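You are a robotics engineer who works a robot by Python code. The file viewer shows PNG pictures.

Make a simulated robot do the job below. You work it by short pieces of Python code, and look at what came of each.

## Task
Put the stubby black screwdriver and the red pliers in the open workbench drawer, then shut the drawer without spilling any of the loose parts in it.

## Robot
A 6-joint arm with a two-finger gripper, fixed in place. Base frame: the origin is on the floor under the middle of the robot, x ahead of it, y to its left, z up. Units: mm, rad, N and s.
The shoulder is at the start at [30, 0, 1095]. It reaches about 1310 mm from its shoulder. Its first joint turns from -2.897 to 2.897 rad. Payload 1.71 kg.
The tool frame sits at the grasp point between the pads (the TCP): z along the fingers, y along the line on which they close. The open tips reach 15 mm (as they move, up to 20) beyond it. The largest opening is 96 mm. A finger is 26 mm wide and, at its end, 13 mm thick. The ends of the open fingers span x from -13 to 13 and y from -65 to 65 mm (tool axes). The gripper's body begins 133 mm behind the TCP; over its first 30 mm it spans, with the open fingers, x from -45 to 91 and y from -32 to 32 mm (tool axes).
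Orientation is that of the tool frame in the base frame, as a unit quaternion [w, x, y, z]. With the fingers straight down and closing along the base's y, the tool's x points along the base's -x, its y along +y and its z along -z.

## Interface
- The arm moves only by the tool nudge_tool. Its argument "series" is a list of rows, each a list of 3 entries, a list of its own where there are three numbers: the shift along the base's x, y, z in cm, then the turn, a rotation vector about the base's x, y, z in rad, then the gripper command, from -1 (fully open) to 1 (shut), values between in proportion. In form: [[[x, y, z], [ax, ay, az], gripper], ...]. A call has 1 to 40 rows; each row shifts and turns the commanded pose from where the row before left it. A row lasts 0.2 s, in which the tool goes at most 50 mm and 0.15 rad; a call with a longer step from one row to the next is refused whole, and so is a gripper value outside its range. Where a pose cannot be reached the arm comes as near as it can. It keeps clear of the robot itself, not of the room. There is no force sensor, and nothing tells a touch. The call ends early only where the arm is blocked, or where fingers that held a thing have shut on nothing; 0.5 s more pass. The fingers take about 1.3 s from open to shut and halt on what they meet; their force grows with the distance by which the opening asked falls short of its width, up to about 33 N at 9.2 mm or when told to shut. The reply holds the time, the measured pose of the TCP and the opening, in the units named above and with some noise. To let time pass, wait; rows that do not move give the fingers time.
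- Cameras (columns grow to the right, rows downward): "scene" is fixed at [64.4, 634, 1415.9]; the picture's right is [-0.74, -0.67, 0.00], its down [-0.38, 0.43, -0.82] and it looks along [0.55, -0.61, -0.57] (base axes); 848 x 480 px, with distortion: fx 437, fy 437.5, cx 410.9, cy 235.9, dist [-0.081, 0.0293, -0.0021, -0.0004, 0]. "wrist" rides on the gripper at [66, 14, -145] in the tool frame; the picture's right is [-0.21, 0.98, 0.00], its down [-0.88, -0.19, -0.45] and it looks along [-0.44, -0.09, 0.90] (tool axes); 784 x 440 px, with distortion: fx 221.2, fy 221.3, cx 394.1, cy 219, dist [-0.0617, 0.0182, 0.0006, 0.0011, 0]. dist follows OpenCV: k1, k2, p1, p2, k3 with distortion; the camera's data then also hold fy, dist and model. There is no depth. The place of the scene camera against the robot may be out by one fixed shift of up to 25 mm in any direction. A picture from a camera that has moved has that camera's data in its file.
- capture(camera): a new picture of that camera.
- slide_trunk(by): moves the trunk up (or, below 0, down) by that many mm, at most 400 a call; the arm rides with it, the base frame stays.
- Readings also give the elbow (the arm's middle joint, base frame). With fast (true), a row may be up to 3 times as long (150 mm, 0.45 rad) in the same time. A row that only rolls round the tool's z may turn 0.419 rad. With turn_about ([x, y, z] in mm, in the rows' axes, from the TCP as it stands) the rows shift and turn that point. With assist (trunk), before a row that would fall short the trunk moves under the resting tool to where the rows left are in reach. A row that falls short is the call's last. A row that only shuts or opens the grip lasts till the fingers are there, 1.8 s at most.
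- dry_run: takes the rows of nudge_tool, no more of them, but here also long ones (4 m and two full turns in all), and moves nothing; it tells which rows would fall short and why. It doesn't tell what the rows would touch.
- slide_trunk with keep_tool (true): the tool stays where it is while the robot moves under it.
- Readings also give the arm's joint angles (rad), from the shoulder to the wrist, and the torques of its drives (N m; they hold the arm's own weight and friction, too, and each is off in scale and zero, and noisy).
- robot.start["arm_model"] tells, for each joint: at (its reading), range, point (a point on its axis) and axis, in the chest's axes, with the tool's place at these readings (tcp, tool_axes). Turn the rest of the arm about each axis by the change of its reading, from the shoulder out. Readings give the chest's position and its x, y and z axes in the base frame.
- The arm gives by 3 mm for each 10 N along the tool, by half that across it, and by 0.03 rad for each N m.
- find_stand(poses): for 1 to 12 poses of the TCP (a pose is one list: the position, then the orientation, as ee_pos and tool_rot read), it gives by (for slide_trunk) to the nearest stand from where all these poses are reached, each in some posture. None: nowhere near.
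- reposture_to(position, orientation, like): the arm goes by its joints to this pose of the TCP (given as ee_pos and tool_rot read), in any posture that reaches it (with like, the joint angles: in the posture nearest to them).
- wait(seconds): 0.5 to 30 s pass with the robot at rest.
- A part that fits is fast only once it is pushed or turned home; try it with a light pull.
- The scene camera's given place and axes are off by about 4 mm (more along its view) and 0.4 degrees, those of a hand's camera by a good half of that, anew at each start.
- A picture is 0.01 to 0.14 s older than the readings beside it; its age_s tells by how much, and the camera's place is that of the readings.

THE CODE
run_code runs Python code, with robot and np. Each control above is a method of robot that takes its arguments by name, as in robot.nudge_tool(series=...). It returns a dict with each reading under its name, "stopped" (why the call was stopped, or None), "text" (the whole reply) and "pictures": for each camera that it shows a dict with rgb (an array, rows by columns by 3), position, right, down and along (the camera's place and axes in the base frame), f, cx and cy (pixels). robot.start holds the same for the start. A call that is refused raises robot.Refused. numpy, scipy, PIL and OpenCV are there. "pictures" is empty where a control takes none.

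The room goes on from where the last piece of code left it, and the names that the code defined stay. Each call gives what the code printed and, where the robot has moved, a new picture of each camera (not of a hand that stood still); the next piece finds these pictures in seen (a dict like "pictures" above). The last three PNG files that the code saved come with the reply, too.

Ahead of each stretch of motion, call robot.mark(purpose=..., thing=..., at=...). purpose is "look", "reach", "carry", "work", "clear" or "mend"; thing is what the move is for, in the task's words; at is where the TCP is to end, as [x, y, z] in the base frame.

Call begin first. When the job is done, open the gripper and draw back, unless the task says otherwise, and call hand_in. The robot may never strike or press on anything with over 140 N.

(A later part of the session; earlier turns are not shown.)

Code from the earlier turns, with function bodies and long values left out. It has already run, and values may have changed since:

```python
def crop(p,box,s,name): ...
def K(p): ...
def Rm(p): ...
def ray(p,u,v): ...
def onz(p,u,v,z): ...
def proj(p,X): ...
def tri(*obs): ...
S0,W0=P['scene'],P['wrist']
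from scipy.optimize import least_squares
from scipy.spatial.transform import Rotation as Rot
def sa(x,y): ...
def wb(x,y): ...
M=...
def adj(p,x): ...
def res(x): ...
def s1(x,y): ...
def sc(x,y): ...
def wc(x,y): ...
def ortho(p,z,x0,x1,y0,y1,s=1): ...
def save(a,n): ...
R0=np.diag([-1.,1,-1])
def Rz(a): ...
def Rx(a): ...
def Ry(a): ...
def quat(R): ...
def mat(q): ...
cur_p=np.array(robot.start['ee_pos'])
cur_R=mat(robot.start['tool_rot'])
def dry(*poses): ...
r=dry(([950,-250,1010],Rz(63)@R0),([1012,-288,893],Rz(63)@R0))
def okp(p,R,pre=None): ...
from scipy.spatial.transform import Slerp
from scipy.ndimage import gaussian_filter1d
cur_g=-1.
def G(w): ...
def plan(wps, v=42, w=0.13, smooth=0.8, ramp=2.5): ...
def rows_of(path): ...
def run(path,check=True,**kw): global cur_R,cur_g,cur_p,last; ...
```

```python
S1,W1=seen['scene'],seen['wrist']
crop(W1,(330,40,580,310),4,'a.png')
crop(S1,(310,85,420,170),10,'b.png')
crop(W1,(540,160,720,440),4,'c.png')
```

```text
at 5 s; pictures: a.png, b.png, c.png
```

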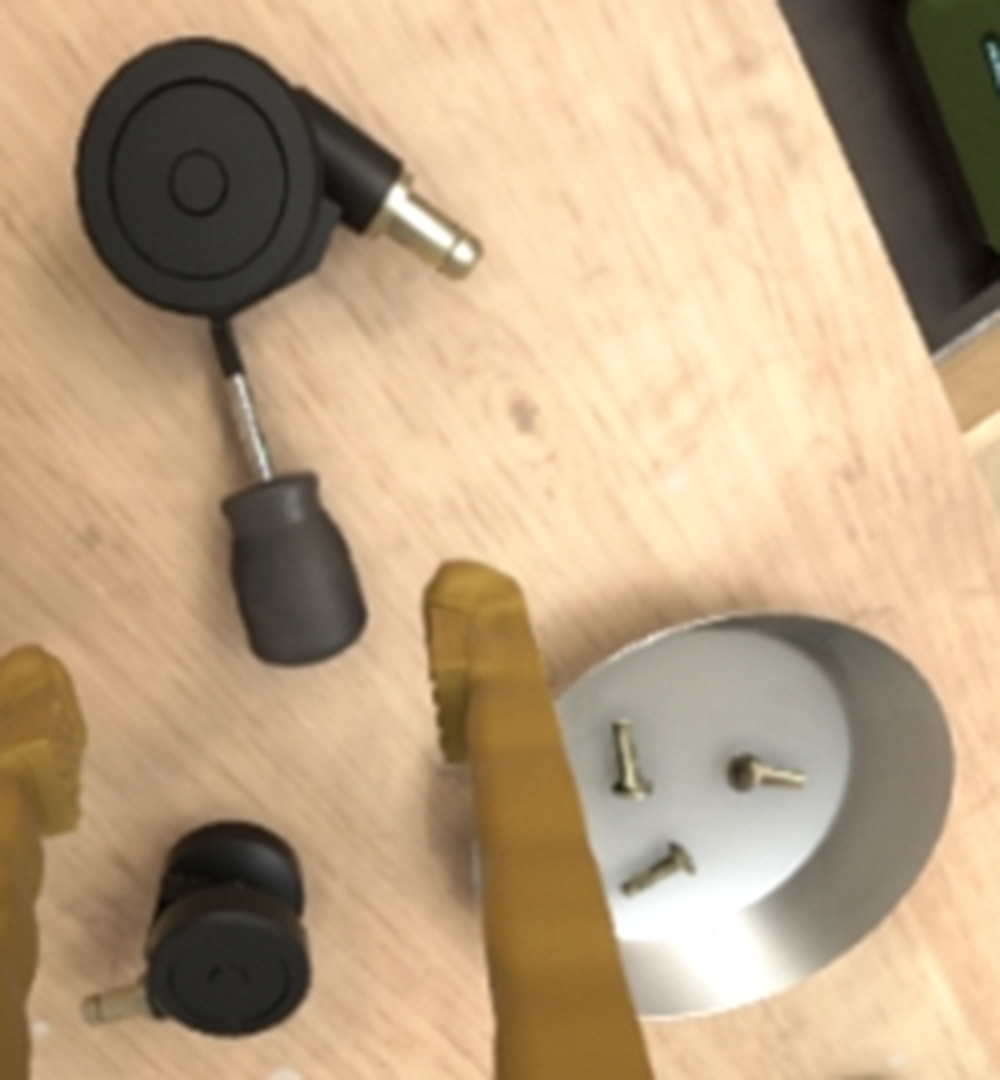

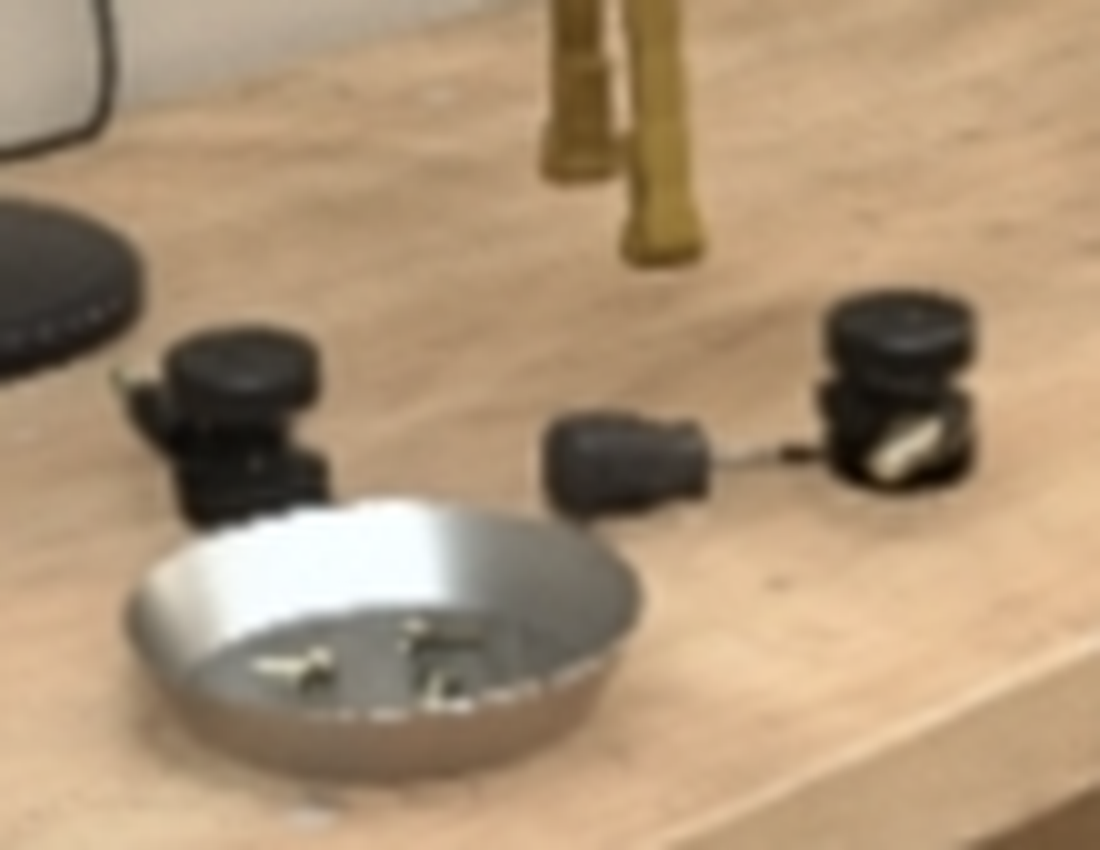

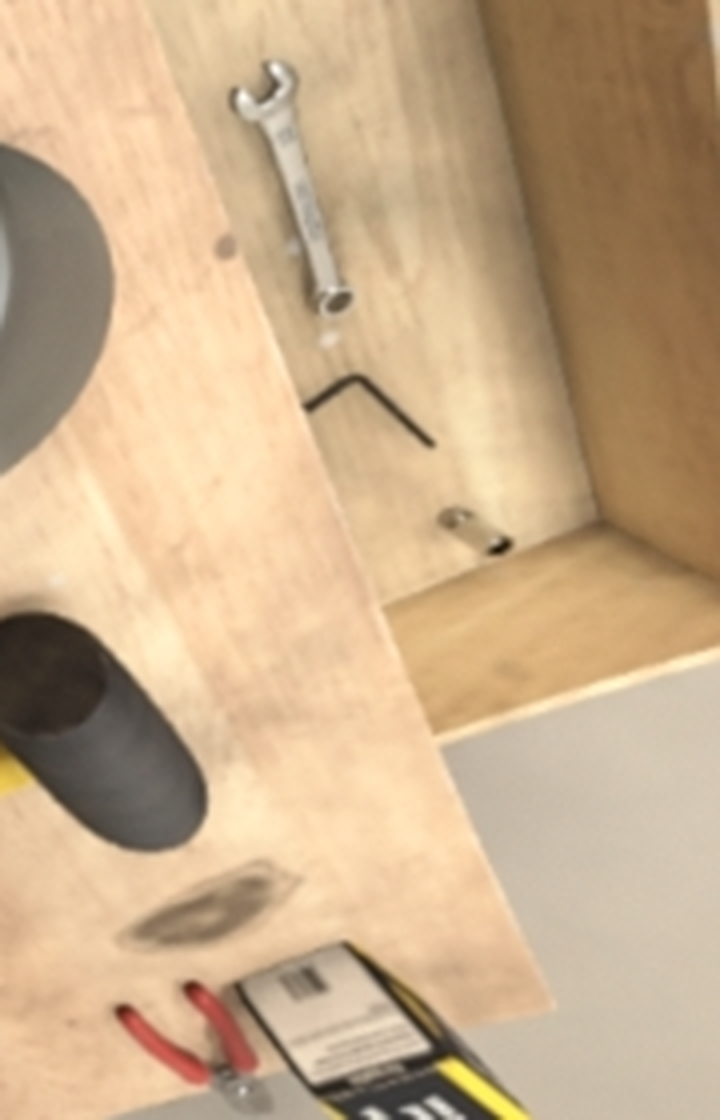

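```python
def cc(x0,y0,s): return lambda x,y:(x0+(x+.5)/s-.5,y0+(y+.5)/s-.5)
a1=cc(330,40,4);b1=cc(310,85,10);c1=cc(540,160,4)
cams={'S':S0,'W0':W0,'W1':W1}
OB={k:{'S':a,'W0':b} for k,(a,b) in M.items() if k not in('stubby','mallet')}
OB['benchL']['W1']=c1(555,1008);OB['spot2']['W1']=c1(329,339);OB['ring']['W1']=c1(337,301)
OB['knot']={'S':b1(778,582),'W1':a1(524,412)}
OB['knot2']={'S':cc(250,60,4)(444,459),'W1':c1(226,246)}
OB['neck']={'S':b1(711,460),'W1':a1(266,481),'W0':wc(213,401)}
OB['shaft']={'S':b1(778,455),'W1':a1(234,374)}
OB['cast1']={'S':b1(900,315),'W1':a1(198,182)}
OB['cast2']={'S':b1(242,355),'W1':a1(230,978)}
OB['h1']={'W0':wb(1158,792),'W1':c1(190,985)}
OB['h2']={'W0':wb(1158,831),'W1':c1(121,1009)}
OB['boxa']={'S':s1(588,510),'W0':wb(1228,765),'W1':c1(443,1053)}
OB['boxb']={'S':s1(518,472),'W0':wb(1238,834),'W1':c1(312,1096)}
OB['boxc']={'S':s1(620,592),'W0':wb(1184,692),'W1':c1(345,940)}
tips=[([497.6,209.4+56,1075],(344.5,201)),([497.6,209.4-56,1075],(396,175.5)),([1007.8-.891*42,-284.5+.454*42,969],b1(662,262)),([1007.8+.891*42,-284.5-.454*42,969],b1(580,180))]
def wadj(p,x):
    B=Rm(p).T; return adj(p,np.r_[B@x[:3],B@x[3:6]])
def camset(x):
    C={};i=12
    for k,p in cams.items():
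        if k=='S':C[k]=adj(p,x[:6])
        else: C[k]=adj(wadj(p,x[6:12]),x[i:i+6]);i+=6
    return C
def res(x):
    C=camset(x);r=[]
    for k,ob in OB.items():
        X,_=tri(*[(C[c],*uv) for c,uv in ob.items()]);wt=.3 if k=='benchR' else 1
        for c,uv in ob.items(): r+=list((proj(C[c],X)[0]-uv)/.5*wt)
    for X,uv in tips: r+=list((proj(C['S'],X)[0]-uv)/1.2)
    r+=list(x[:3]/14)+list(x[3:6]/.005)+list(x[6:9]/2)+list(x[9:12]/.004)+list((x[12:].reshape(-1,6)/[.7,.7,.7,.002,.002,.002]).ravel())
    return np.array(r)
def ba():
    global C,bx,PT
    n=len(cams)+1
    o=least_squares(res,np.zeros(6*n),x_scale=[1,1,1,.001,.001,.001]*n,loss='soft_l1');bx=o.x;print(bx.reshape(-1,6)*[1,1,1,1000,1000,1000],o.cost)
    C=camset(bx);PT={}
    for k,ob in OB.items():
        X,e=tri(*[(C[c],*uv) for c,uv in ob.items()]);PT[k]=X;print(k,X,e)
ba()
for z in(885,890):
    print([onz(C['W1'],*a1(*p),z) for p in[(266,481),(312,655),(233,580),(353,555),(248,640),(367,612)]])
save(ortho(C['W1'],888,920,1120,-400,-160,4),'a.png')
```

```text
[[-11.4 -10.9 -11.6  -7.7   5.6  -9.3]
 [  3.4   0.7  -0.5  -1.7   5.5  -3.1]
 [  0.2   0.2   0.1   0.8  -0.3   0.9]
 [ -0.1  -0.1  -0.   -0.1  -0.4   0.1]] 15.495792696286767
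benchL [827.1 596.4 880.8] [0.1 0.9 0.8]
benchLbot [828.1 597.5 834.3] [0.2 0.2]
benchR [ 836.6 -910.3  873.3] [0.7 0.7]
dfTL [585.1 483.5 825.7] [0.2 0.2]
dfBL [584.5 484.1 709.4] [0. 0.]
dfTR [ 587.1 -141.4  821.4] [0.3 0.3]
socktop [792.   11.5 750. ] [0.1 0.1]
sdtip [866.2 -38.9 726.1] [0.4 0.4]
spot1 [785.8 275.7 722.6] [0.3 0.3]
spot2 [717.  206.4 722.7] [0.4 0.2 0.5]
ring [710.5 172.6 728.9] [0.4 0.6 0.5]
allen [743.2 249.1 725.8] [0.2 0.2]
bolt [793.6 136.  734. ] [0.3 0.3]
knot [ 925.5 -264.7  880.7] [0.3 0.3]
knot2 [831.6 -66.2 880.7] [0.1 0.1]
neck [ 989.2 -297.8  893.7] [1.8 2.4 0.6]
shaft [ 981.  -322.2  890. ] [0.2 0.2]
cast1 [ 960.7 -357.4  931.4] [0.1 0.1]
cast2 [1085.4 -194.5  931.7] [0. 0.]
h1 [989.6 431.2 886.7] [0.4 0.4]
h2 [1031.   434.   886.7] [0.3 0.3]
boxa [905.1 441.4 931. ] [0.8 0.2 1. ]
boxb [969.3 452.8 931.7] [0.7 0.8 0.4]
boxc [904.6 442.4 883. ] [0.8 0.5 0.4]
[array([ 992. , -294.7,  885. ]), array([1013.3, -245.2,  885. ]), array([1017.1, -278.3,  885. ]), array([ 985.5, -262.6,  885. ]), array([1025.4, -261. ,  885. ]), array([ 992.4, -246. ,  885. ])]
[array([ 991.4, -295.5,  890. ]), array([1012.3, -247. ,  890. ]), array([1016. , -279.4,  890. ]), array([ 985. , -264.1,  890. ]), array([1024.1, -262.5,  890. ]), array([ 991.8, -247.8,  890. ])]
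at 5 s; pictures: a.png
```

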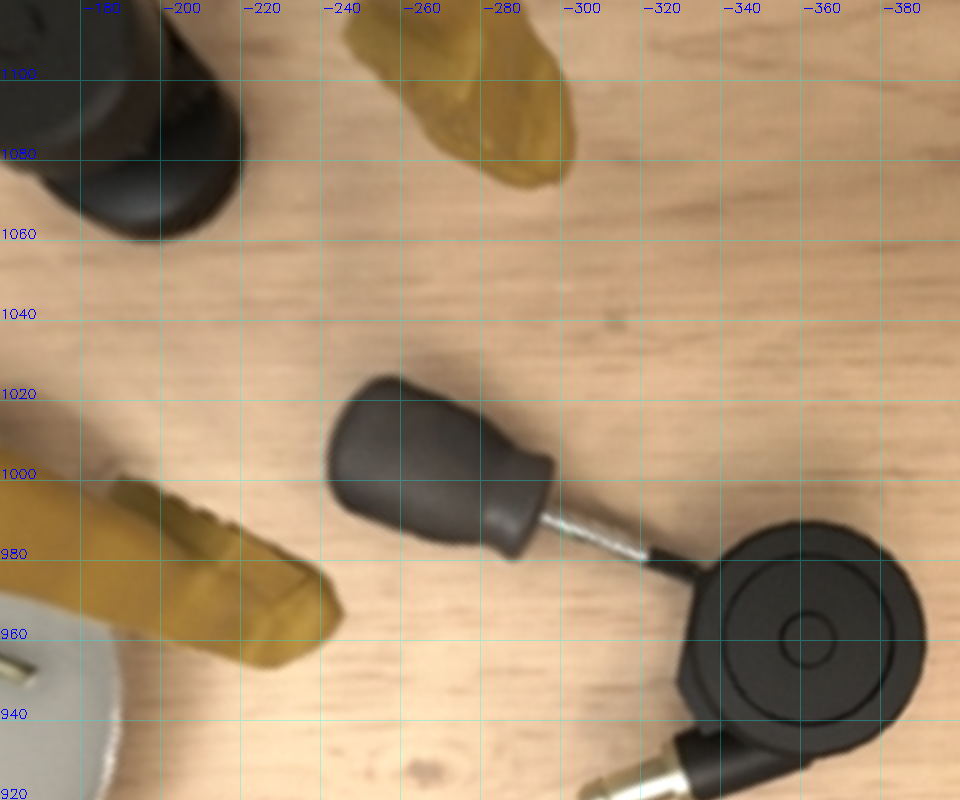

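```python
Rt=mat(last['tool_rot']);pt=np.array(last['ee_pos'])
for cam in (W1,C['W1']):
    for uv in (a1(30,648),a1(465,560)):
        o_,d_=ray(cam,*uv);o_=Rt.T@(o_-pt);d_=Rt.T@d_;print(o_+d_*(12-o_[2])/d_[2])
robot.mark(purpose='reach',thing='stubby black screwdriver',at=[1001,-270,902])
Rg=Rz(67.4)@R0
pa=plan([([1001,-270.5,945],Rg,G(64)),([1001,-270.5,902],Rg,G(64))],v=25)
run(pa);
```

```text
[ 13.9 -43.1  12. ]
[13.9 40.8 12. ]
[ 12.  -39.3  12. ]
[12.4 45.  12. ]
6 rows; clock: 6.8
ee_pos: [1001.4, -269.1, 905.0]
tool_rot: [-0.002, -0.552, 0.834, 0.0]
grip_width: 64.1
joint angles: [0.274, 1.131, 0.0, 1.871, 0.003, 1.559, -1.445]
joint torques: [0.95, -53.43, -0.23, -16.31, -0.04, -0.08, 0.02]
elbow: [464.4, -124.3, 1310.7]
joints allow a turn about the tool's z of: [4.363, -1.571]
trunk travel left (down, up): [-262.0, 128.0]
chest position: [16.7, 0.0, 1095.1]
chest axes: [[0.9999, -0.0002, -0.0158], [0.0002, 1.0, 0.0], [0.0158, 0.0, 0.9999]]
stopped None err [0.4 1.4 3. ] [-2.2  3.3 -7. ]
at 7 s; pictures: scene, wrist
```

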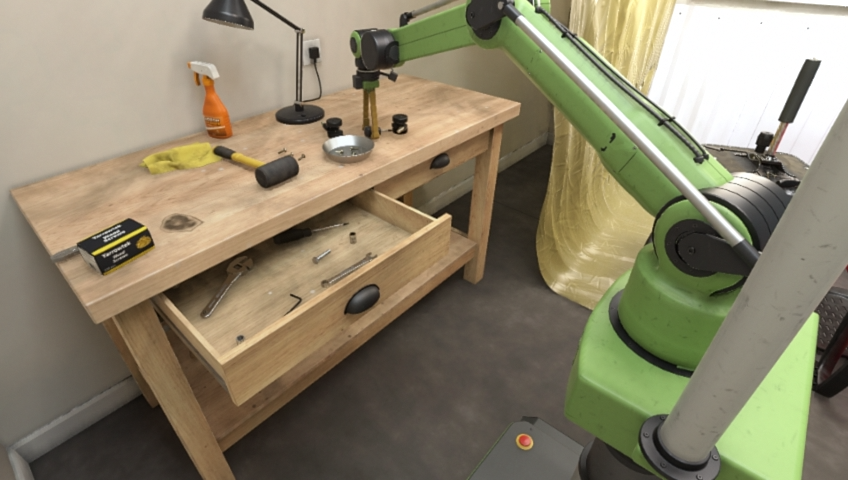

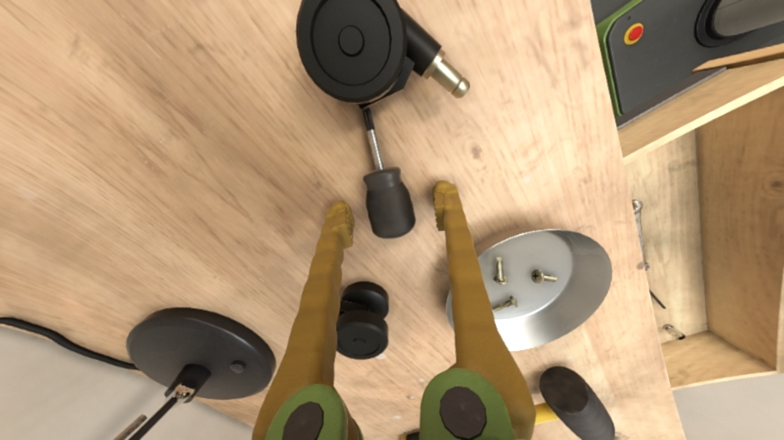

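```python
W2=seen['wrist']
print(tri((W1,*a1(524,412)),(W2,476.5,152)),tri((W1,*a1(198,182)),(W2,351,40)))
def grip(g):
    return run([(cur_p,cur_R,g)],check=False)
grip(1.);
crop(W2,(290,0,540,270),4,'a.png')
```

```text
(array([ 929.5, -270. ,  886.9]), array([0.1, 0.1])) (array([ 962.9, -360.1,  933.4]), array([0.5, 0.5]))
1 rows; clock: 7.9
ee_pos: [1001.4, -269.2, 905.3]
tool_rot: [0.002, -0.555, 0.832, 0.003]
grip_width: 34.4
joint angles: [0.276, 1.129, 0.0, 1.871, 0.009, 1.559, -1.454]
joint torques: [0.69, -54.22, 0.28, -16.48, -0.05, -0.09, 0.03]
elbow: [464.2, -124.0, 1306.7]
joints allow a turn about the tool's z of: [4.363, -1.571]
trunk travel left (down, up): [-262.0, 128.0]
chest position: [16.9, -0.1, 1095.1]
chest axes: [[0.9999, -0.0002, -0.016], [0.0002, 1.0, 0.0001], [0.016, -0.0001, 0.9999]]
stopped None err [0.4 1.3 3.3] [7.2 0.  0.2]
at 8 s; pictures: scene, wrist, a.png
```

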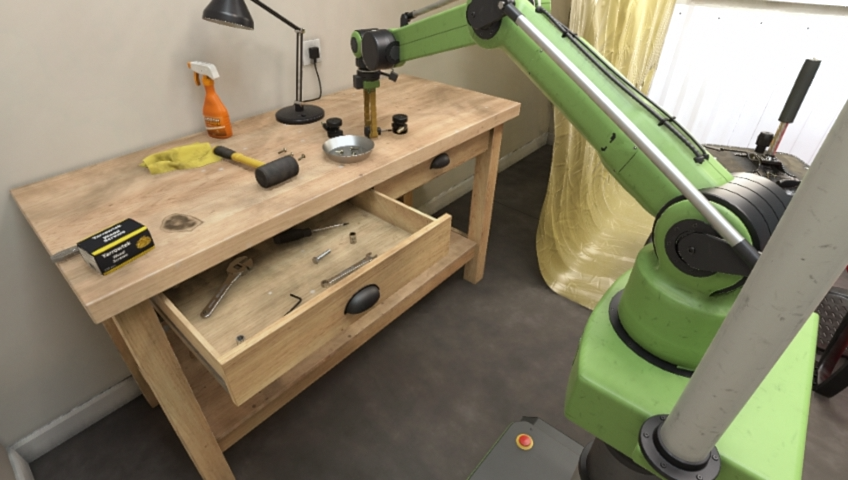

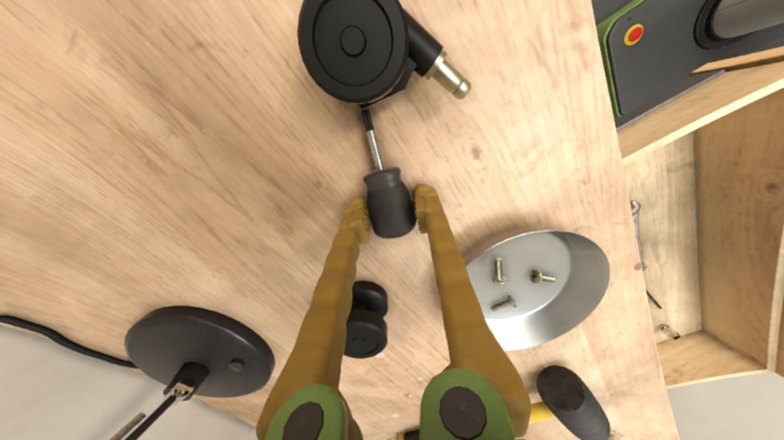

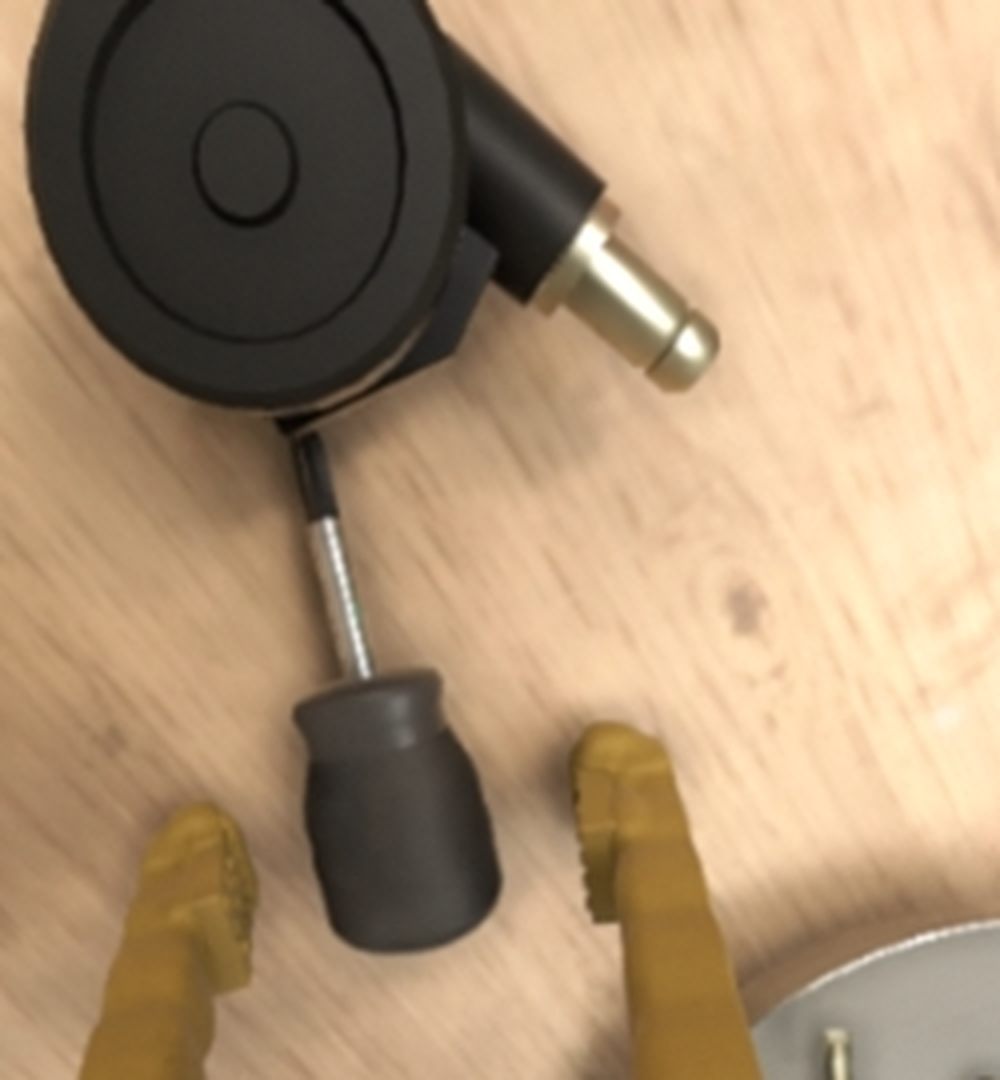

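```python
robot.mark(purpose='carry',thing='stubby black screwdriver',at=[715,-58,747])
run(plan([([1006,-258,925],Rg,1,20),([1000,-255,975],Rg,1,30),([800,-110,975],Rz(18)@R0,1),([715,-58,915],R0,1),([715,-58,830],R0,1)],smooth=.7));
```

```text
17 rows; clock: 11.9
ee_pos: [715.8, -57.6, 832.4]
tool_rot: [0.0, -0.001, 1.0, 0.0]
grip_width: 34.4
joint angles: [0.087, 0.689, 0.0, 2.557, 0.0, 1.555, -0.089]
joint torques: [0.7, -36.42, -0.01, -10.4, 0.0, -0.05, -0.03]
elbow: [347.1, -31.2, 1480.2]
joints allow a turn about the tool's z of: [2.967, -2.793]
trunk travel left (down, up): [-262.0, 128.0]
chest position: [16.7, 0.0, 1095.1]
chest axes: [[0.9999, -0.0001, -0.0158], [0.0001, 1.0, 0.0], [0.0158, 0.0, 0.9999]]
stopped None err [0.8 0.4 2.4] [0. 0. 2.]
at 12 s; pictures: scene, wrist
```

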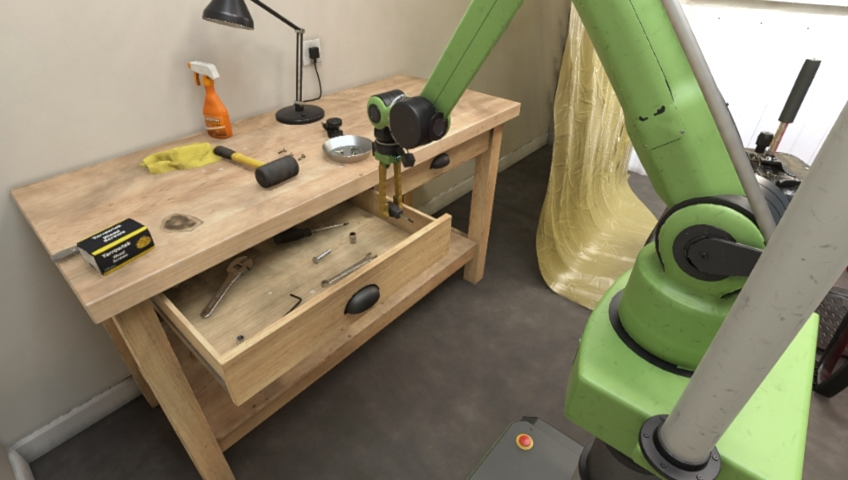

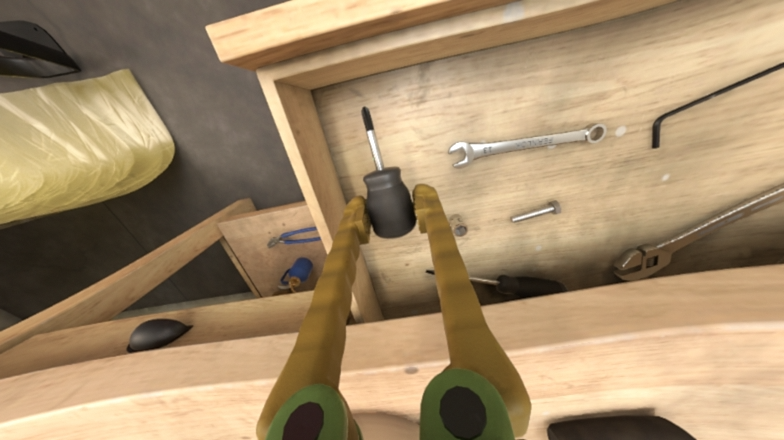

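```python
W3=seen['wrist']
cams['W2']=W2;cams['W3']=W3
a2=cc(290,0,4)
OB['knot']['W2']=a2(745,607);OB['cast1']['W2']=a2(245,163);OB['shaft']['W2']=a2(323,517)
OB['spot1']['W3']=(665.5,177.5);OB['spot2']['W3']=(620.5,131);OB['ring']['W3']=(596,133);OB['allen']['W3']=(655.5,147.5);OB['sdtip']['W3']=(425.5,271);OB['knot2']['W3']=(411,370)
OB['dfTR']['W3']=(205,26)
del OB['neck']
ba()
zf=PT['spot2'][2]
print('floor corner',onz(C['W3'],312,90,zf),'inner top corner',[onz(C['W3'],274,80,z) for z in (790,800,810)])
save(ortho(C['W3'],zf,560,960,-200,400,2.4),'a.png')
crop(W3,(400,90,700,300),4,'b.png')
```

```text
[[-10.6 -10.3 -10.6 -11.2  10.2  -8.8]
 [  1.9  -0.1  -0.3  -0.7   2.7  -4.5]
 [  0.4   0.2  -0.    0.6  -0.7   0. ]
 [ -0.3  -0.3  -0.1  -0.9  -0.5  -0.2]
 [  0.5   0.2   0.    0.2  -0.4   0.5]
 [ -0.2   0.1   0.2   0.7   0.2   0.6]] 14.90380611728964
benchL [828.3 595.5 876.5] [0.1 0.6 0.5]
benchLbot [829.  596.5 830.1] [0. 0.]
benchR [ 829.4 -898.7  880.2] [0.8 0.8]
dfTL [584.7 481.8 822.9] [0.1 0.1]
dfBL [584.  482.1 706.1] [0.1 0.1]
dfTR [ 584.7 -141.8  823.7] [0.2 0.2 0.1]
socktop [792.9   7.5 747. ] [0.3 0.3]
sdtip [866.4 -42.5 723.9] [0.3 0.4 0.2]
spot1 [786.2 272.9 719.2] [0.3 0.4 0.1]
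spot2 [717.7 203.4 719.1] [0.3 0.4 0.3 0.2]
ring [711.7 169.4 725.7] [0.6 1.5 1.  1.2]
allen [743.9 246.  721.7] [0.4 0.3 0.2]
bolt [794.5 132.5 730.5] [0.6 0.6]
knot [ 926.4 -267.2  879.7] [0.  0.2 0.2]
knot2 [832.5 -68.7 878.9] [0.3 0.1 0.3]
shaft [ 981.9 -324.8  889. ] [0.1 0.1 0.2]
cast1 [ 961.6 -359.7  930.9] [0.  0.  0.1]
cast2 [1086.6 -196.5  930. ] [0.3 0.3]
h1 [990.8 429.2 883.4] [0.5 0.5]
h2 [1032.2  431.9  883.4] [0.3 0.3]
boxa [906.4 440.  927.4] [0.8 0.4 1.2]
boxb [970.6 451.4 928.1] [0.5 0.4 0.3]
boxc [905.9 440.9 879.2] [0.9 0.6 0.3]
floor corner [ 613.3 -125.1  719.1] inner top corner [array([ 610.8, -129.1,  790. ]), array([ 612.8, -124.7,  800. ]), array([ 614.9, -120.2,  810. ])]
at 12 s; pictures: a.png, b.png
```

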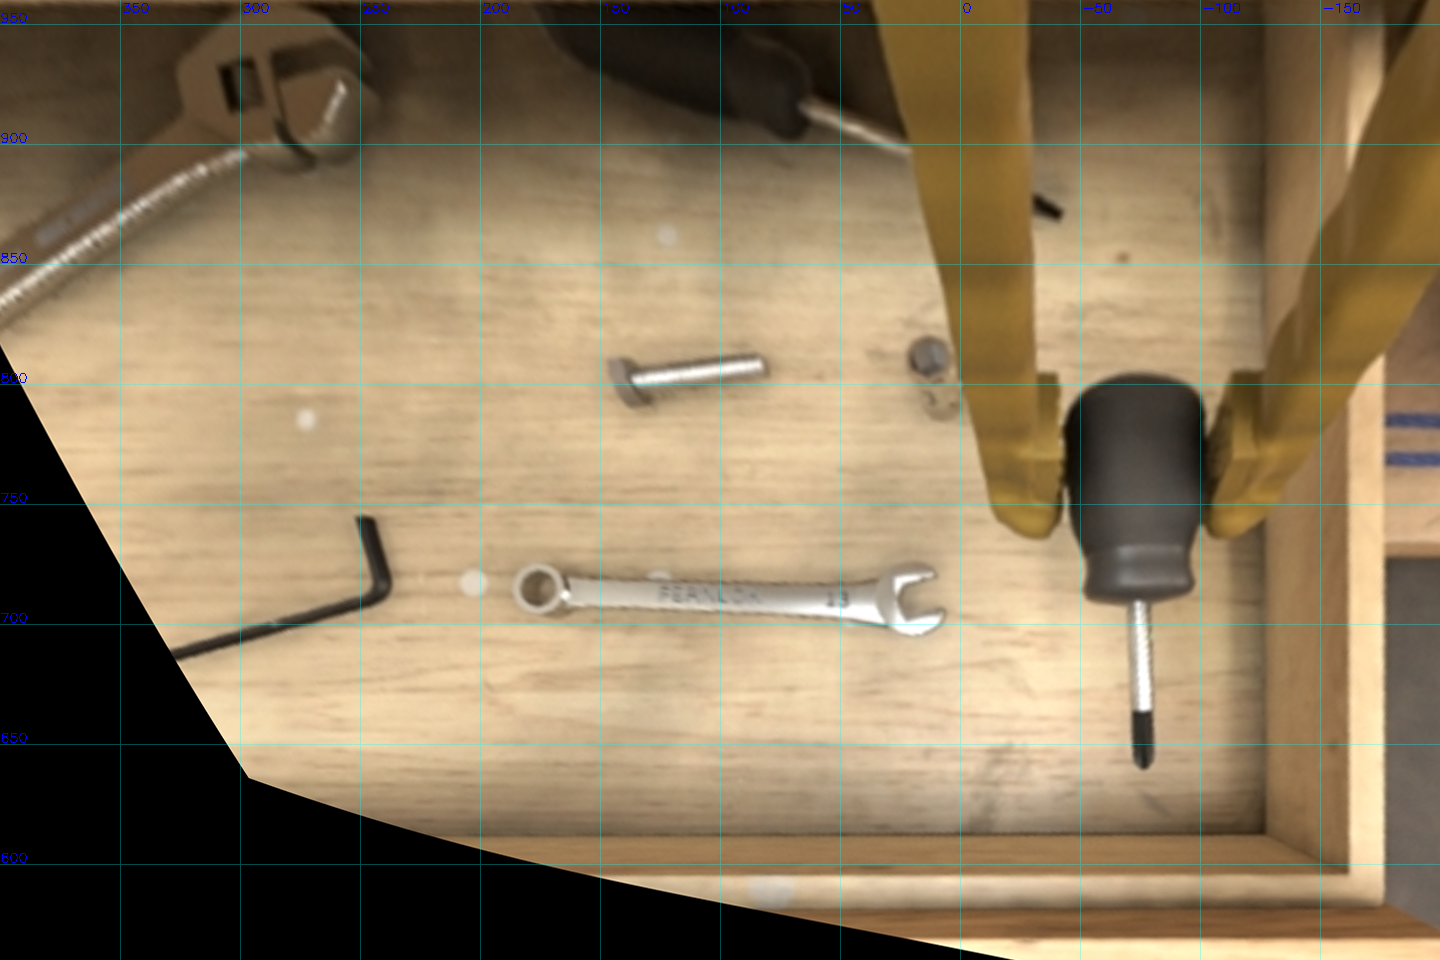

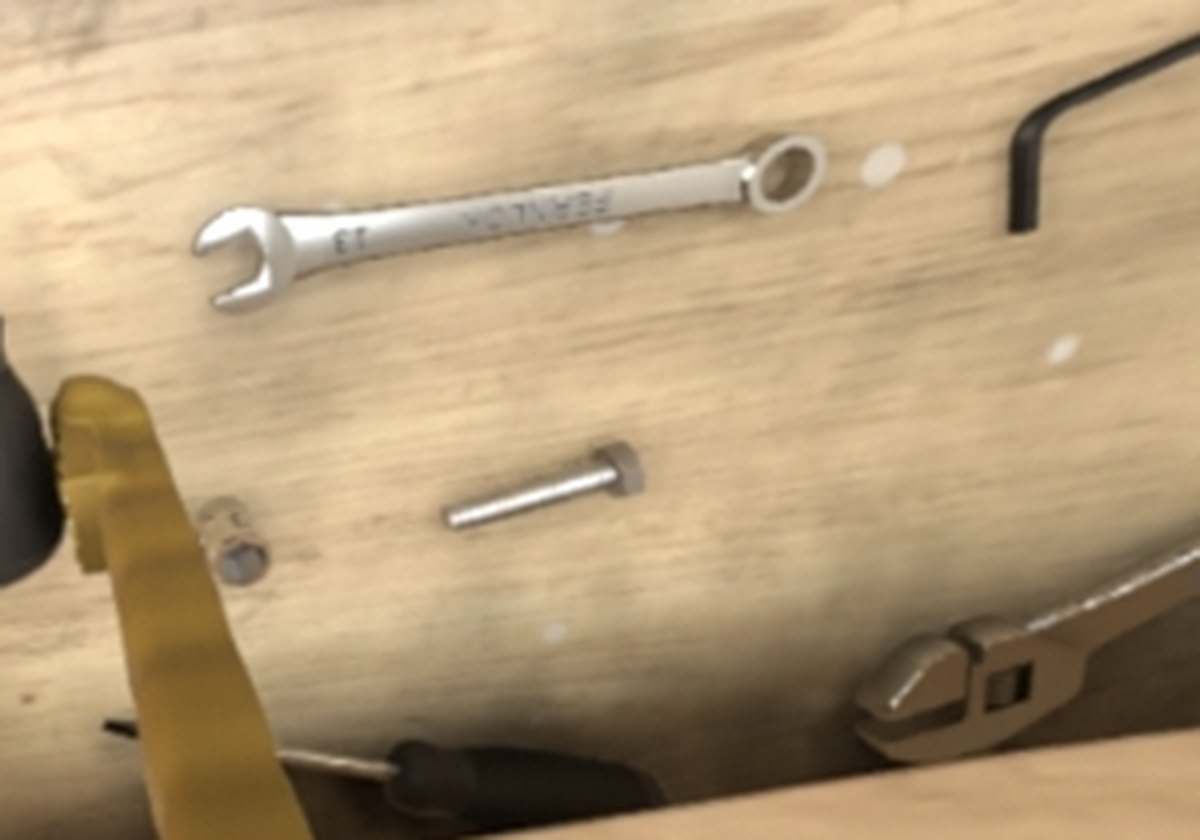

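```python
run(plan([([715,-58,743],R0,1)],v=22,ramp=3))
robot.mark(purpose='clear',thing='stubby black screwdriver',at=[715,-58,900])
grip(G(56));
```

```text
7 rows; clock: 13.6
ee_pos: [714.8, -58.5, 745.4]
tool_rot: [0.0, -0.001, 1.0, 0.0]
grip_width: 34.4
joint angles: [0.087, 0.85, 0.0, 2.7, 0.0, 1.555, -0.089]
joint torques: [0.34, -37.52, -0.05, -8.17, -0.14, -0.11, -0.03]
elbow: [402.4, -34.7, 1425.9]
joints allow a turn about the tool's z of: [2.967, -2.793]
trunk travel left (down, up): [-262.0, 128.0]
chest position: [16.7, -0.1, 1095.1]
chest axes: [[0.9999, -0.0001, -0.0158], [0.0001, 1.0, 0.0], [0.0158, 0.0, 0.9999]]
stopped None err [-0.2 -0.5  2.4] [0. 0. 2.]
1 rows; clock: 14.9
ee_pos: [713.8, -57.4, 744.4]
tool_rot: [0.0, -0.001, 1.0, 0.0]
grip_width: 55.4
joint angles: [0.087, 0.85, 0.0, 2.702, 0.0, 1.555, -0.089]
joint torques: [0.22, -38.23, 0.17, -7.74, -0.05, -0.07, 0.06]
elbow: [402.4, -34.7, 1425.9]
joints allow a turn about the tool's z of: [2.967, -2.793]
trunk travel left (down, up): [-262.0, 128.0]
chest position: [16.7, 0.0, 1095.1]
chest axes: [[0.9999, 0.0, -0.0158], [0.0, 1.0, 0.0], [0.0158, 0.0, 0.9999]]
stopped None err [-1.2  0.6  1.4] [0. 0. 2.]
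at 15 s; pictures: scene, wrist
```

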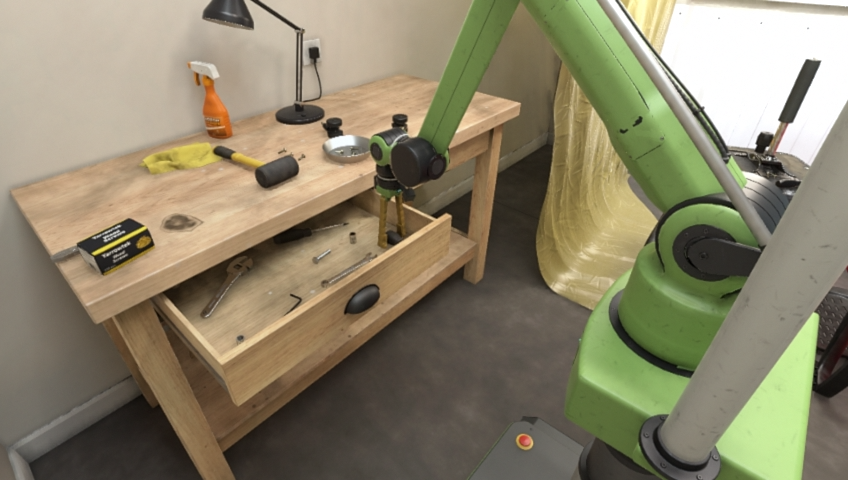

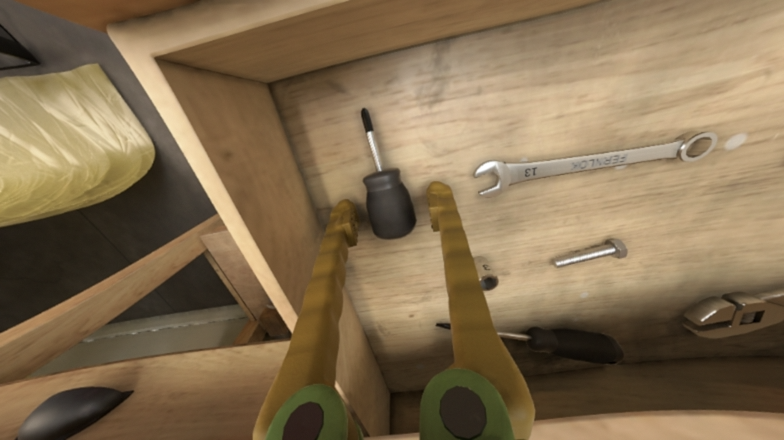

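```python
W4=seen['wrist']
save(np.hstack([ortho(C['W1'],885,900,1100,380,640,3),ortho(C['S'],885,900,1100,380,640,3)]),'a.png')
for lean,tilt in[(25,0),(30,0),(35,0),(40,0),(25,5),(30,5),(35,5),(20,10)]:
    R=Ry(-tilt)@Rx(lean)@Rz(-90)@R0
    out=[]
    for y,z in((510,895),(490,970)):
        lo,hi=950,1080
        for i in range(6):
            m=(lo+hi)/2
            if okp([m,y,z],R): lo=m
            else: hi=m
        out.append(lo)
    print(lean,tilt,out)
```

```text
25 0 [1010.9375, 1017.03125]
30 0 [1019.0625, 1025.15625]
35 0 [1023.125, 1031.25]
40 0 [1027.1875, 1037.34375]
25 5 [1031.25, 1035.3125]
30 5 [1035.3125, 1043.4375]
35 5 [1041.40625, 1051.5625]
20 10 [1043.4375, 1049.53125]
at 15 s; pictures: scene, wrist, a.png
```

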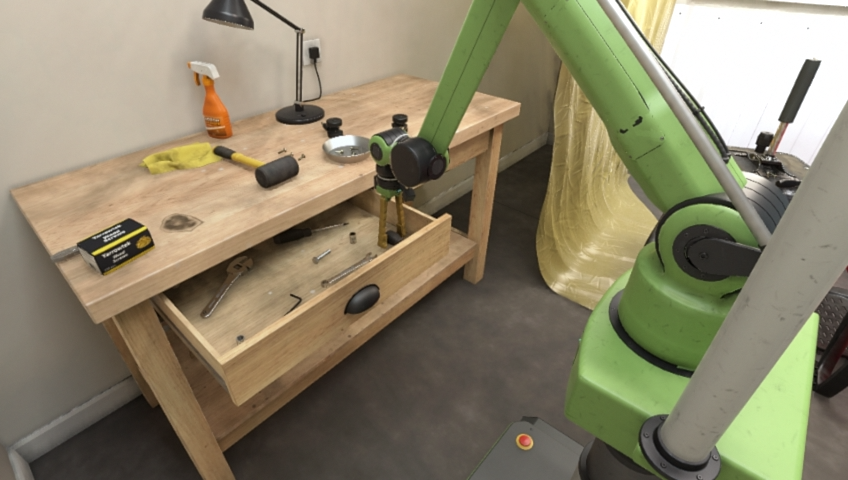

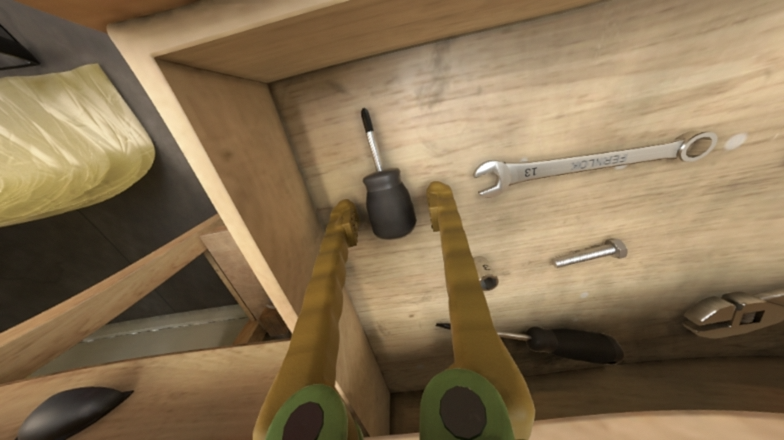

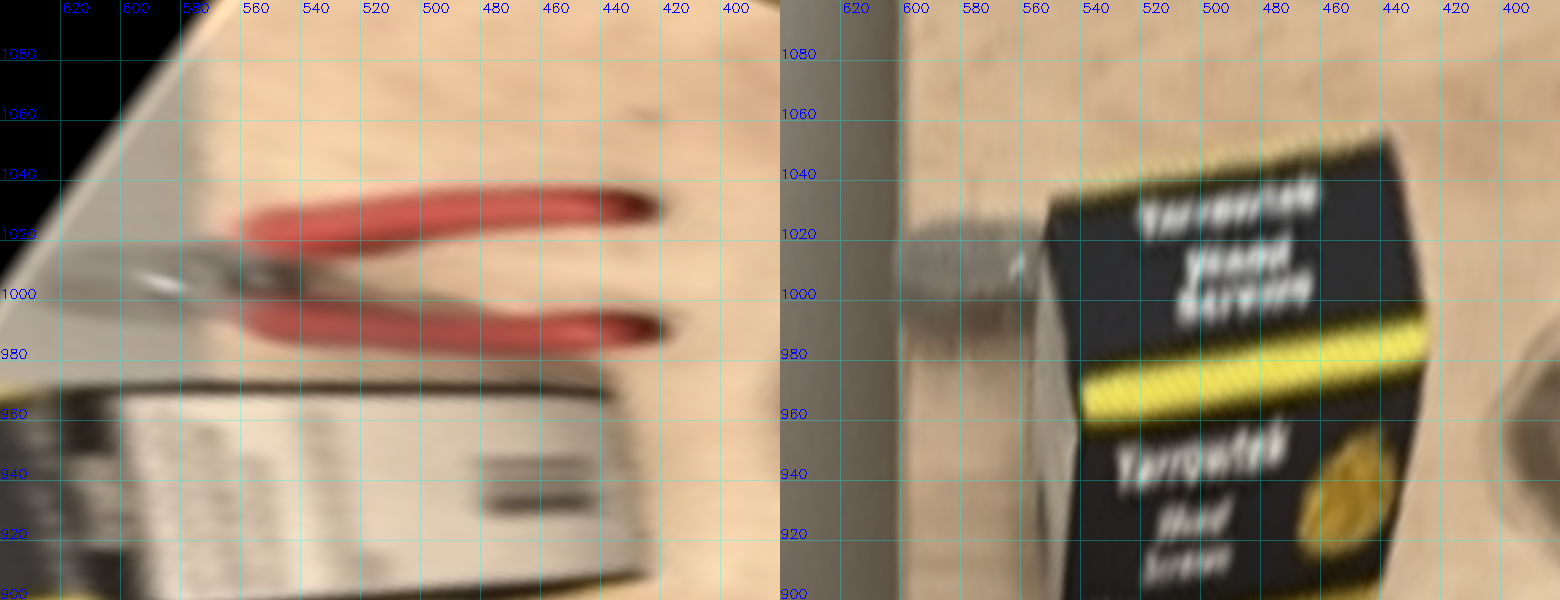

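```python
Rp=Ry(-2)@Rx(35)@Rz(-90)@R0
robot.mark(purpose='reach',thing='red pliers',at=[1009,520,898])
run(plan([([715,-58,865],R0,G(56),34),([830,230,1000],Rx(18)@Rz(-55)@R0,G(56)),([1008,500,975],Rp,G(56))],smooth=.8));
```

```text
22 rows; clock: 20.3
ee_pos: [1009.4, 501.3, 978.2]
tool_rot: [-0.202, 0.671, 0.678, 0.222]
grip_width: 55.4
joint angles: [-0.358, 1.192, 0.0, 1.74, 0.567, 1.333, 1.843]
joint torques: [-0.35, -55.18, -0.25, -16.59, 0.7, -0.18, 0.09]
elbow: [465.0, 163.4, 1278.8]
joints allow a turn about the tool's z of: [1.047, -4.712]
trunk travel left (down, up): [-262.0, 128.0]
chest position: [17.0, 0.1, 1095.1]
chest axes: [[0.9999, 0.0, -0.0161], [0.0, 1.0, -0.0001], [0.0161, 0.0001, 0.9999]]
stopped None err [1.4 1.3 3.2] [-1.8  5.   0.9]
at 20 s; pictures: scene, wrist
```

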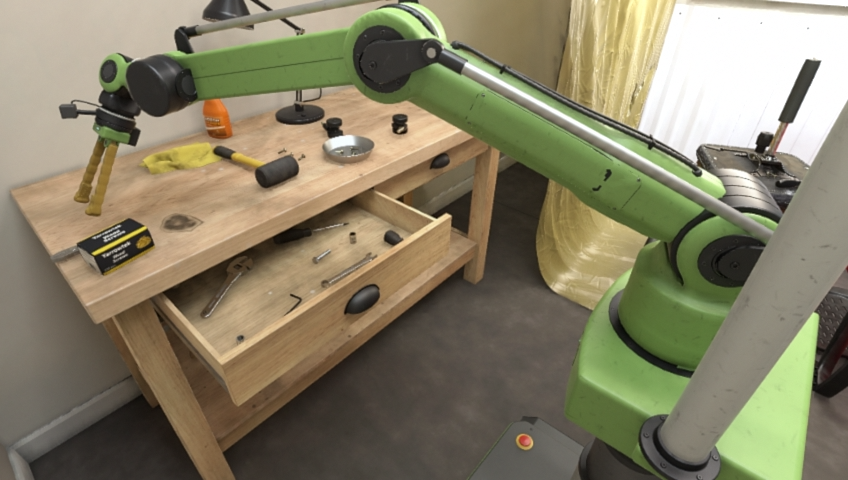

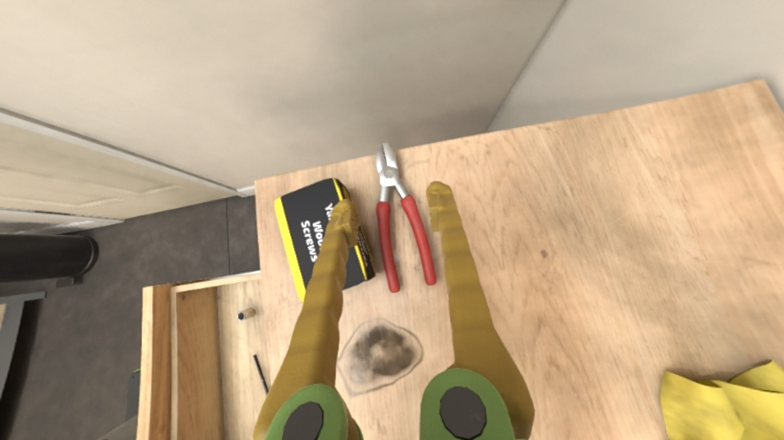

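```python
W5=seen['wrist'];S5=seen['scene'];l5=last
cams['W5']=W5
OB['benchL']['W5']=(255,180.5);OB['h1']['W5']=(395,291);OB['h2']['W5']=(431.5,284)
ba()
crop(W5,(240,130,480,330),5,'a.png')
save(ortho(C['W5'],885,880,1100,390,640,4),'b.png')
crop(S5,(40,120,170,290),6,'c.png')
```

```text
[[-10.6 -10.5 -10.4 -10.7  10.   -8.9]
 [  1.5  -0.3  -0.1  -1.2   2.4  -3.7]
 [  0.5   0.3  -0.    0.9  -1.    0.3]
 [ -0.4  -0.4  -0.2  -1.2  -0.3  -0.2]
 [  0.4   0.    0.   -0.   -0.3   0.5]
 [ -0.1   0.2   0.2   0.6  -0.1   0.6]
 [ -0.2   0.   -0.    0.1   0.4  -0.1]] 15.589844844146302
benchL [829.1 595.4 876.2] [0.1 0.6 0.6 0.1]
benchLbot [829.9 596.4 829.8] [0. 0.]
benchR [ 827.8 -895.9  880.9] [0.8 0.8]
dfTL [585.2 481.7 822.6] [0.1 0.1]
dfBL [584.6 482.  705.6] [0. 0.]
dfTR [ 584.8 -142.   823.5] [0.2 0.2 0.1]
socktop [793.4   7.  746.5] [0.4 0.4]
sdtip [867.  -43.  723.4] [0.3 0.4 0.2]
spot1 [786.7 272.7 718.8] [0.4 0.5 0.1]
spot2 [718.2 203.2 718.8] [0.3 0.5 0.5 0.3]
ring [712.3 169.2 725.3] [0.7 1.6 1.2 1.1]
allen [744.4 245.8 721.4] [0.4 0.3 0.2]
bolt [795.1 132.1 729.9] [0.6 0.6]
knot [ 926.8 -267.6  879.4] [0.  0.2 0.2]
knot2 [833.  -69.1 878.6] [0.3 0.2 0.3]
shaft [ 982.1 -325.2  888.7] [0.1 0.1 0.1]
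cast1 [ 961.8 -360.1  930.6] [0.  0.1 0.1]
cast2 [1087.  -197.   929.8] [0.2 0.2]
h1 [992.  429.4 882.9] [0.6 0.6 0.3]
h2 [1033.2  431.3  883.3] [0.5 0.4 0.3]
boxa [907.3 439.8 927.2] [0.8 0.4 1.2]
boxb [971.6 451.2 927.8] [0.5 0.5 0.2]
boxc [906.8 440.7 878.9] [0.9 0.6 0.4]
at 20 s; pictures: a.png, b.png, c.png
```

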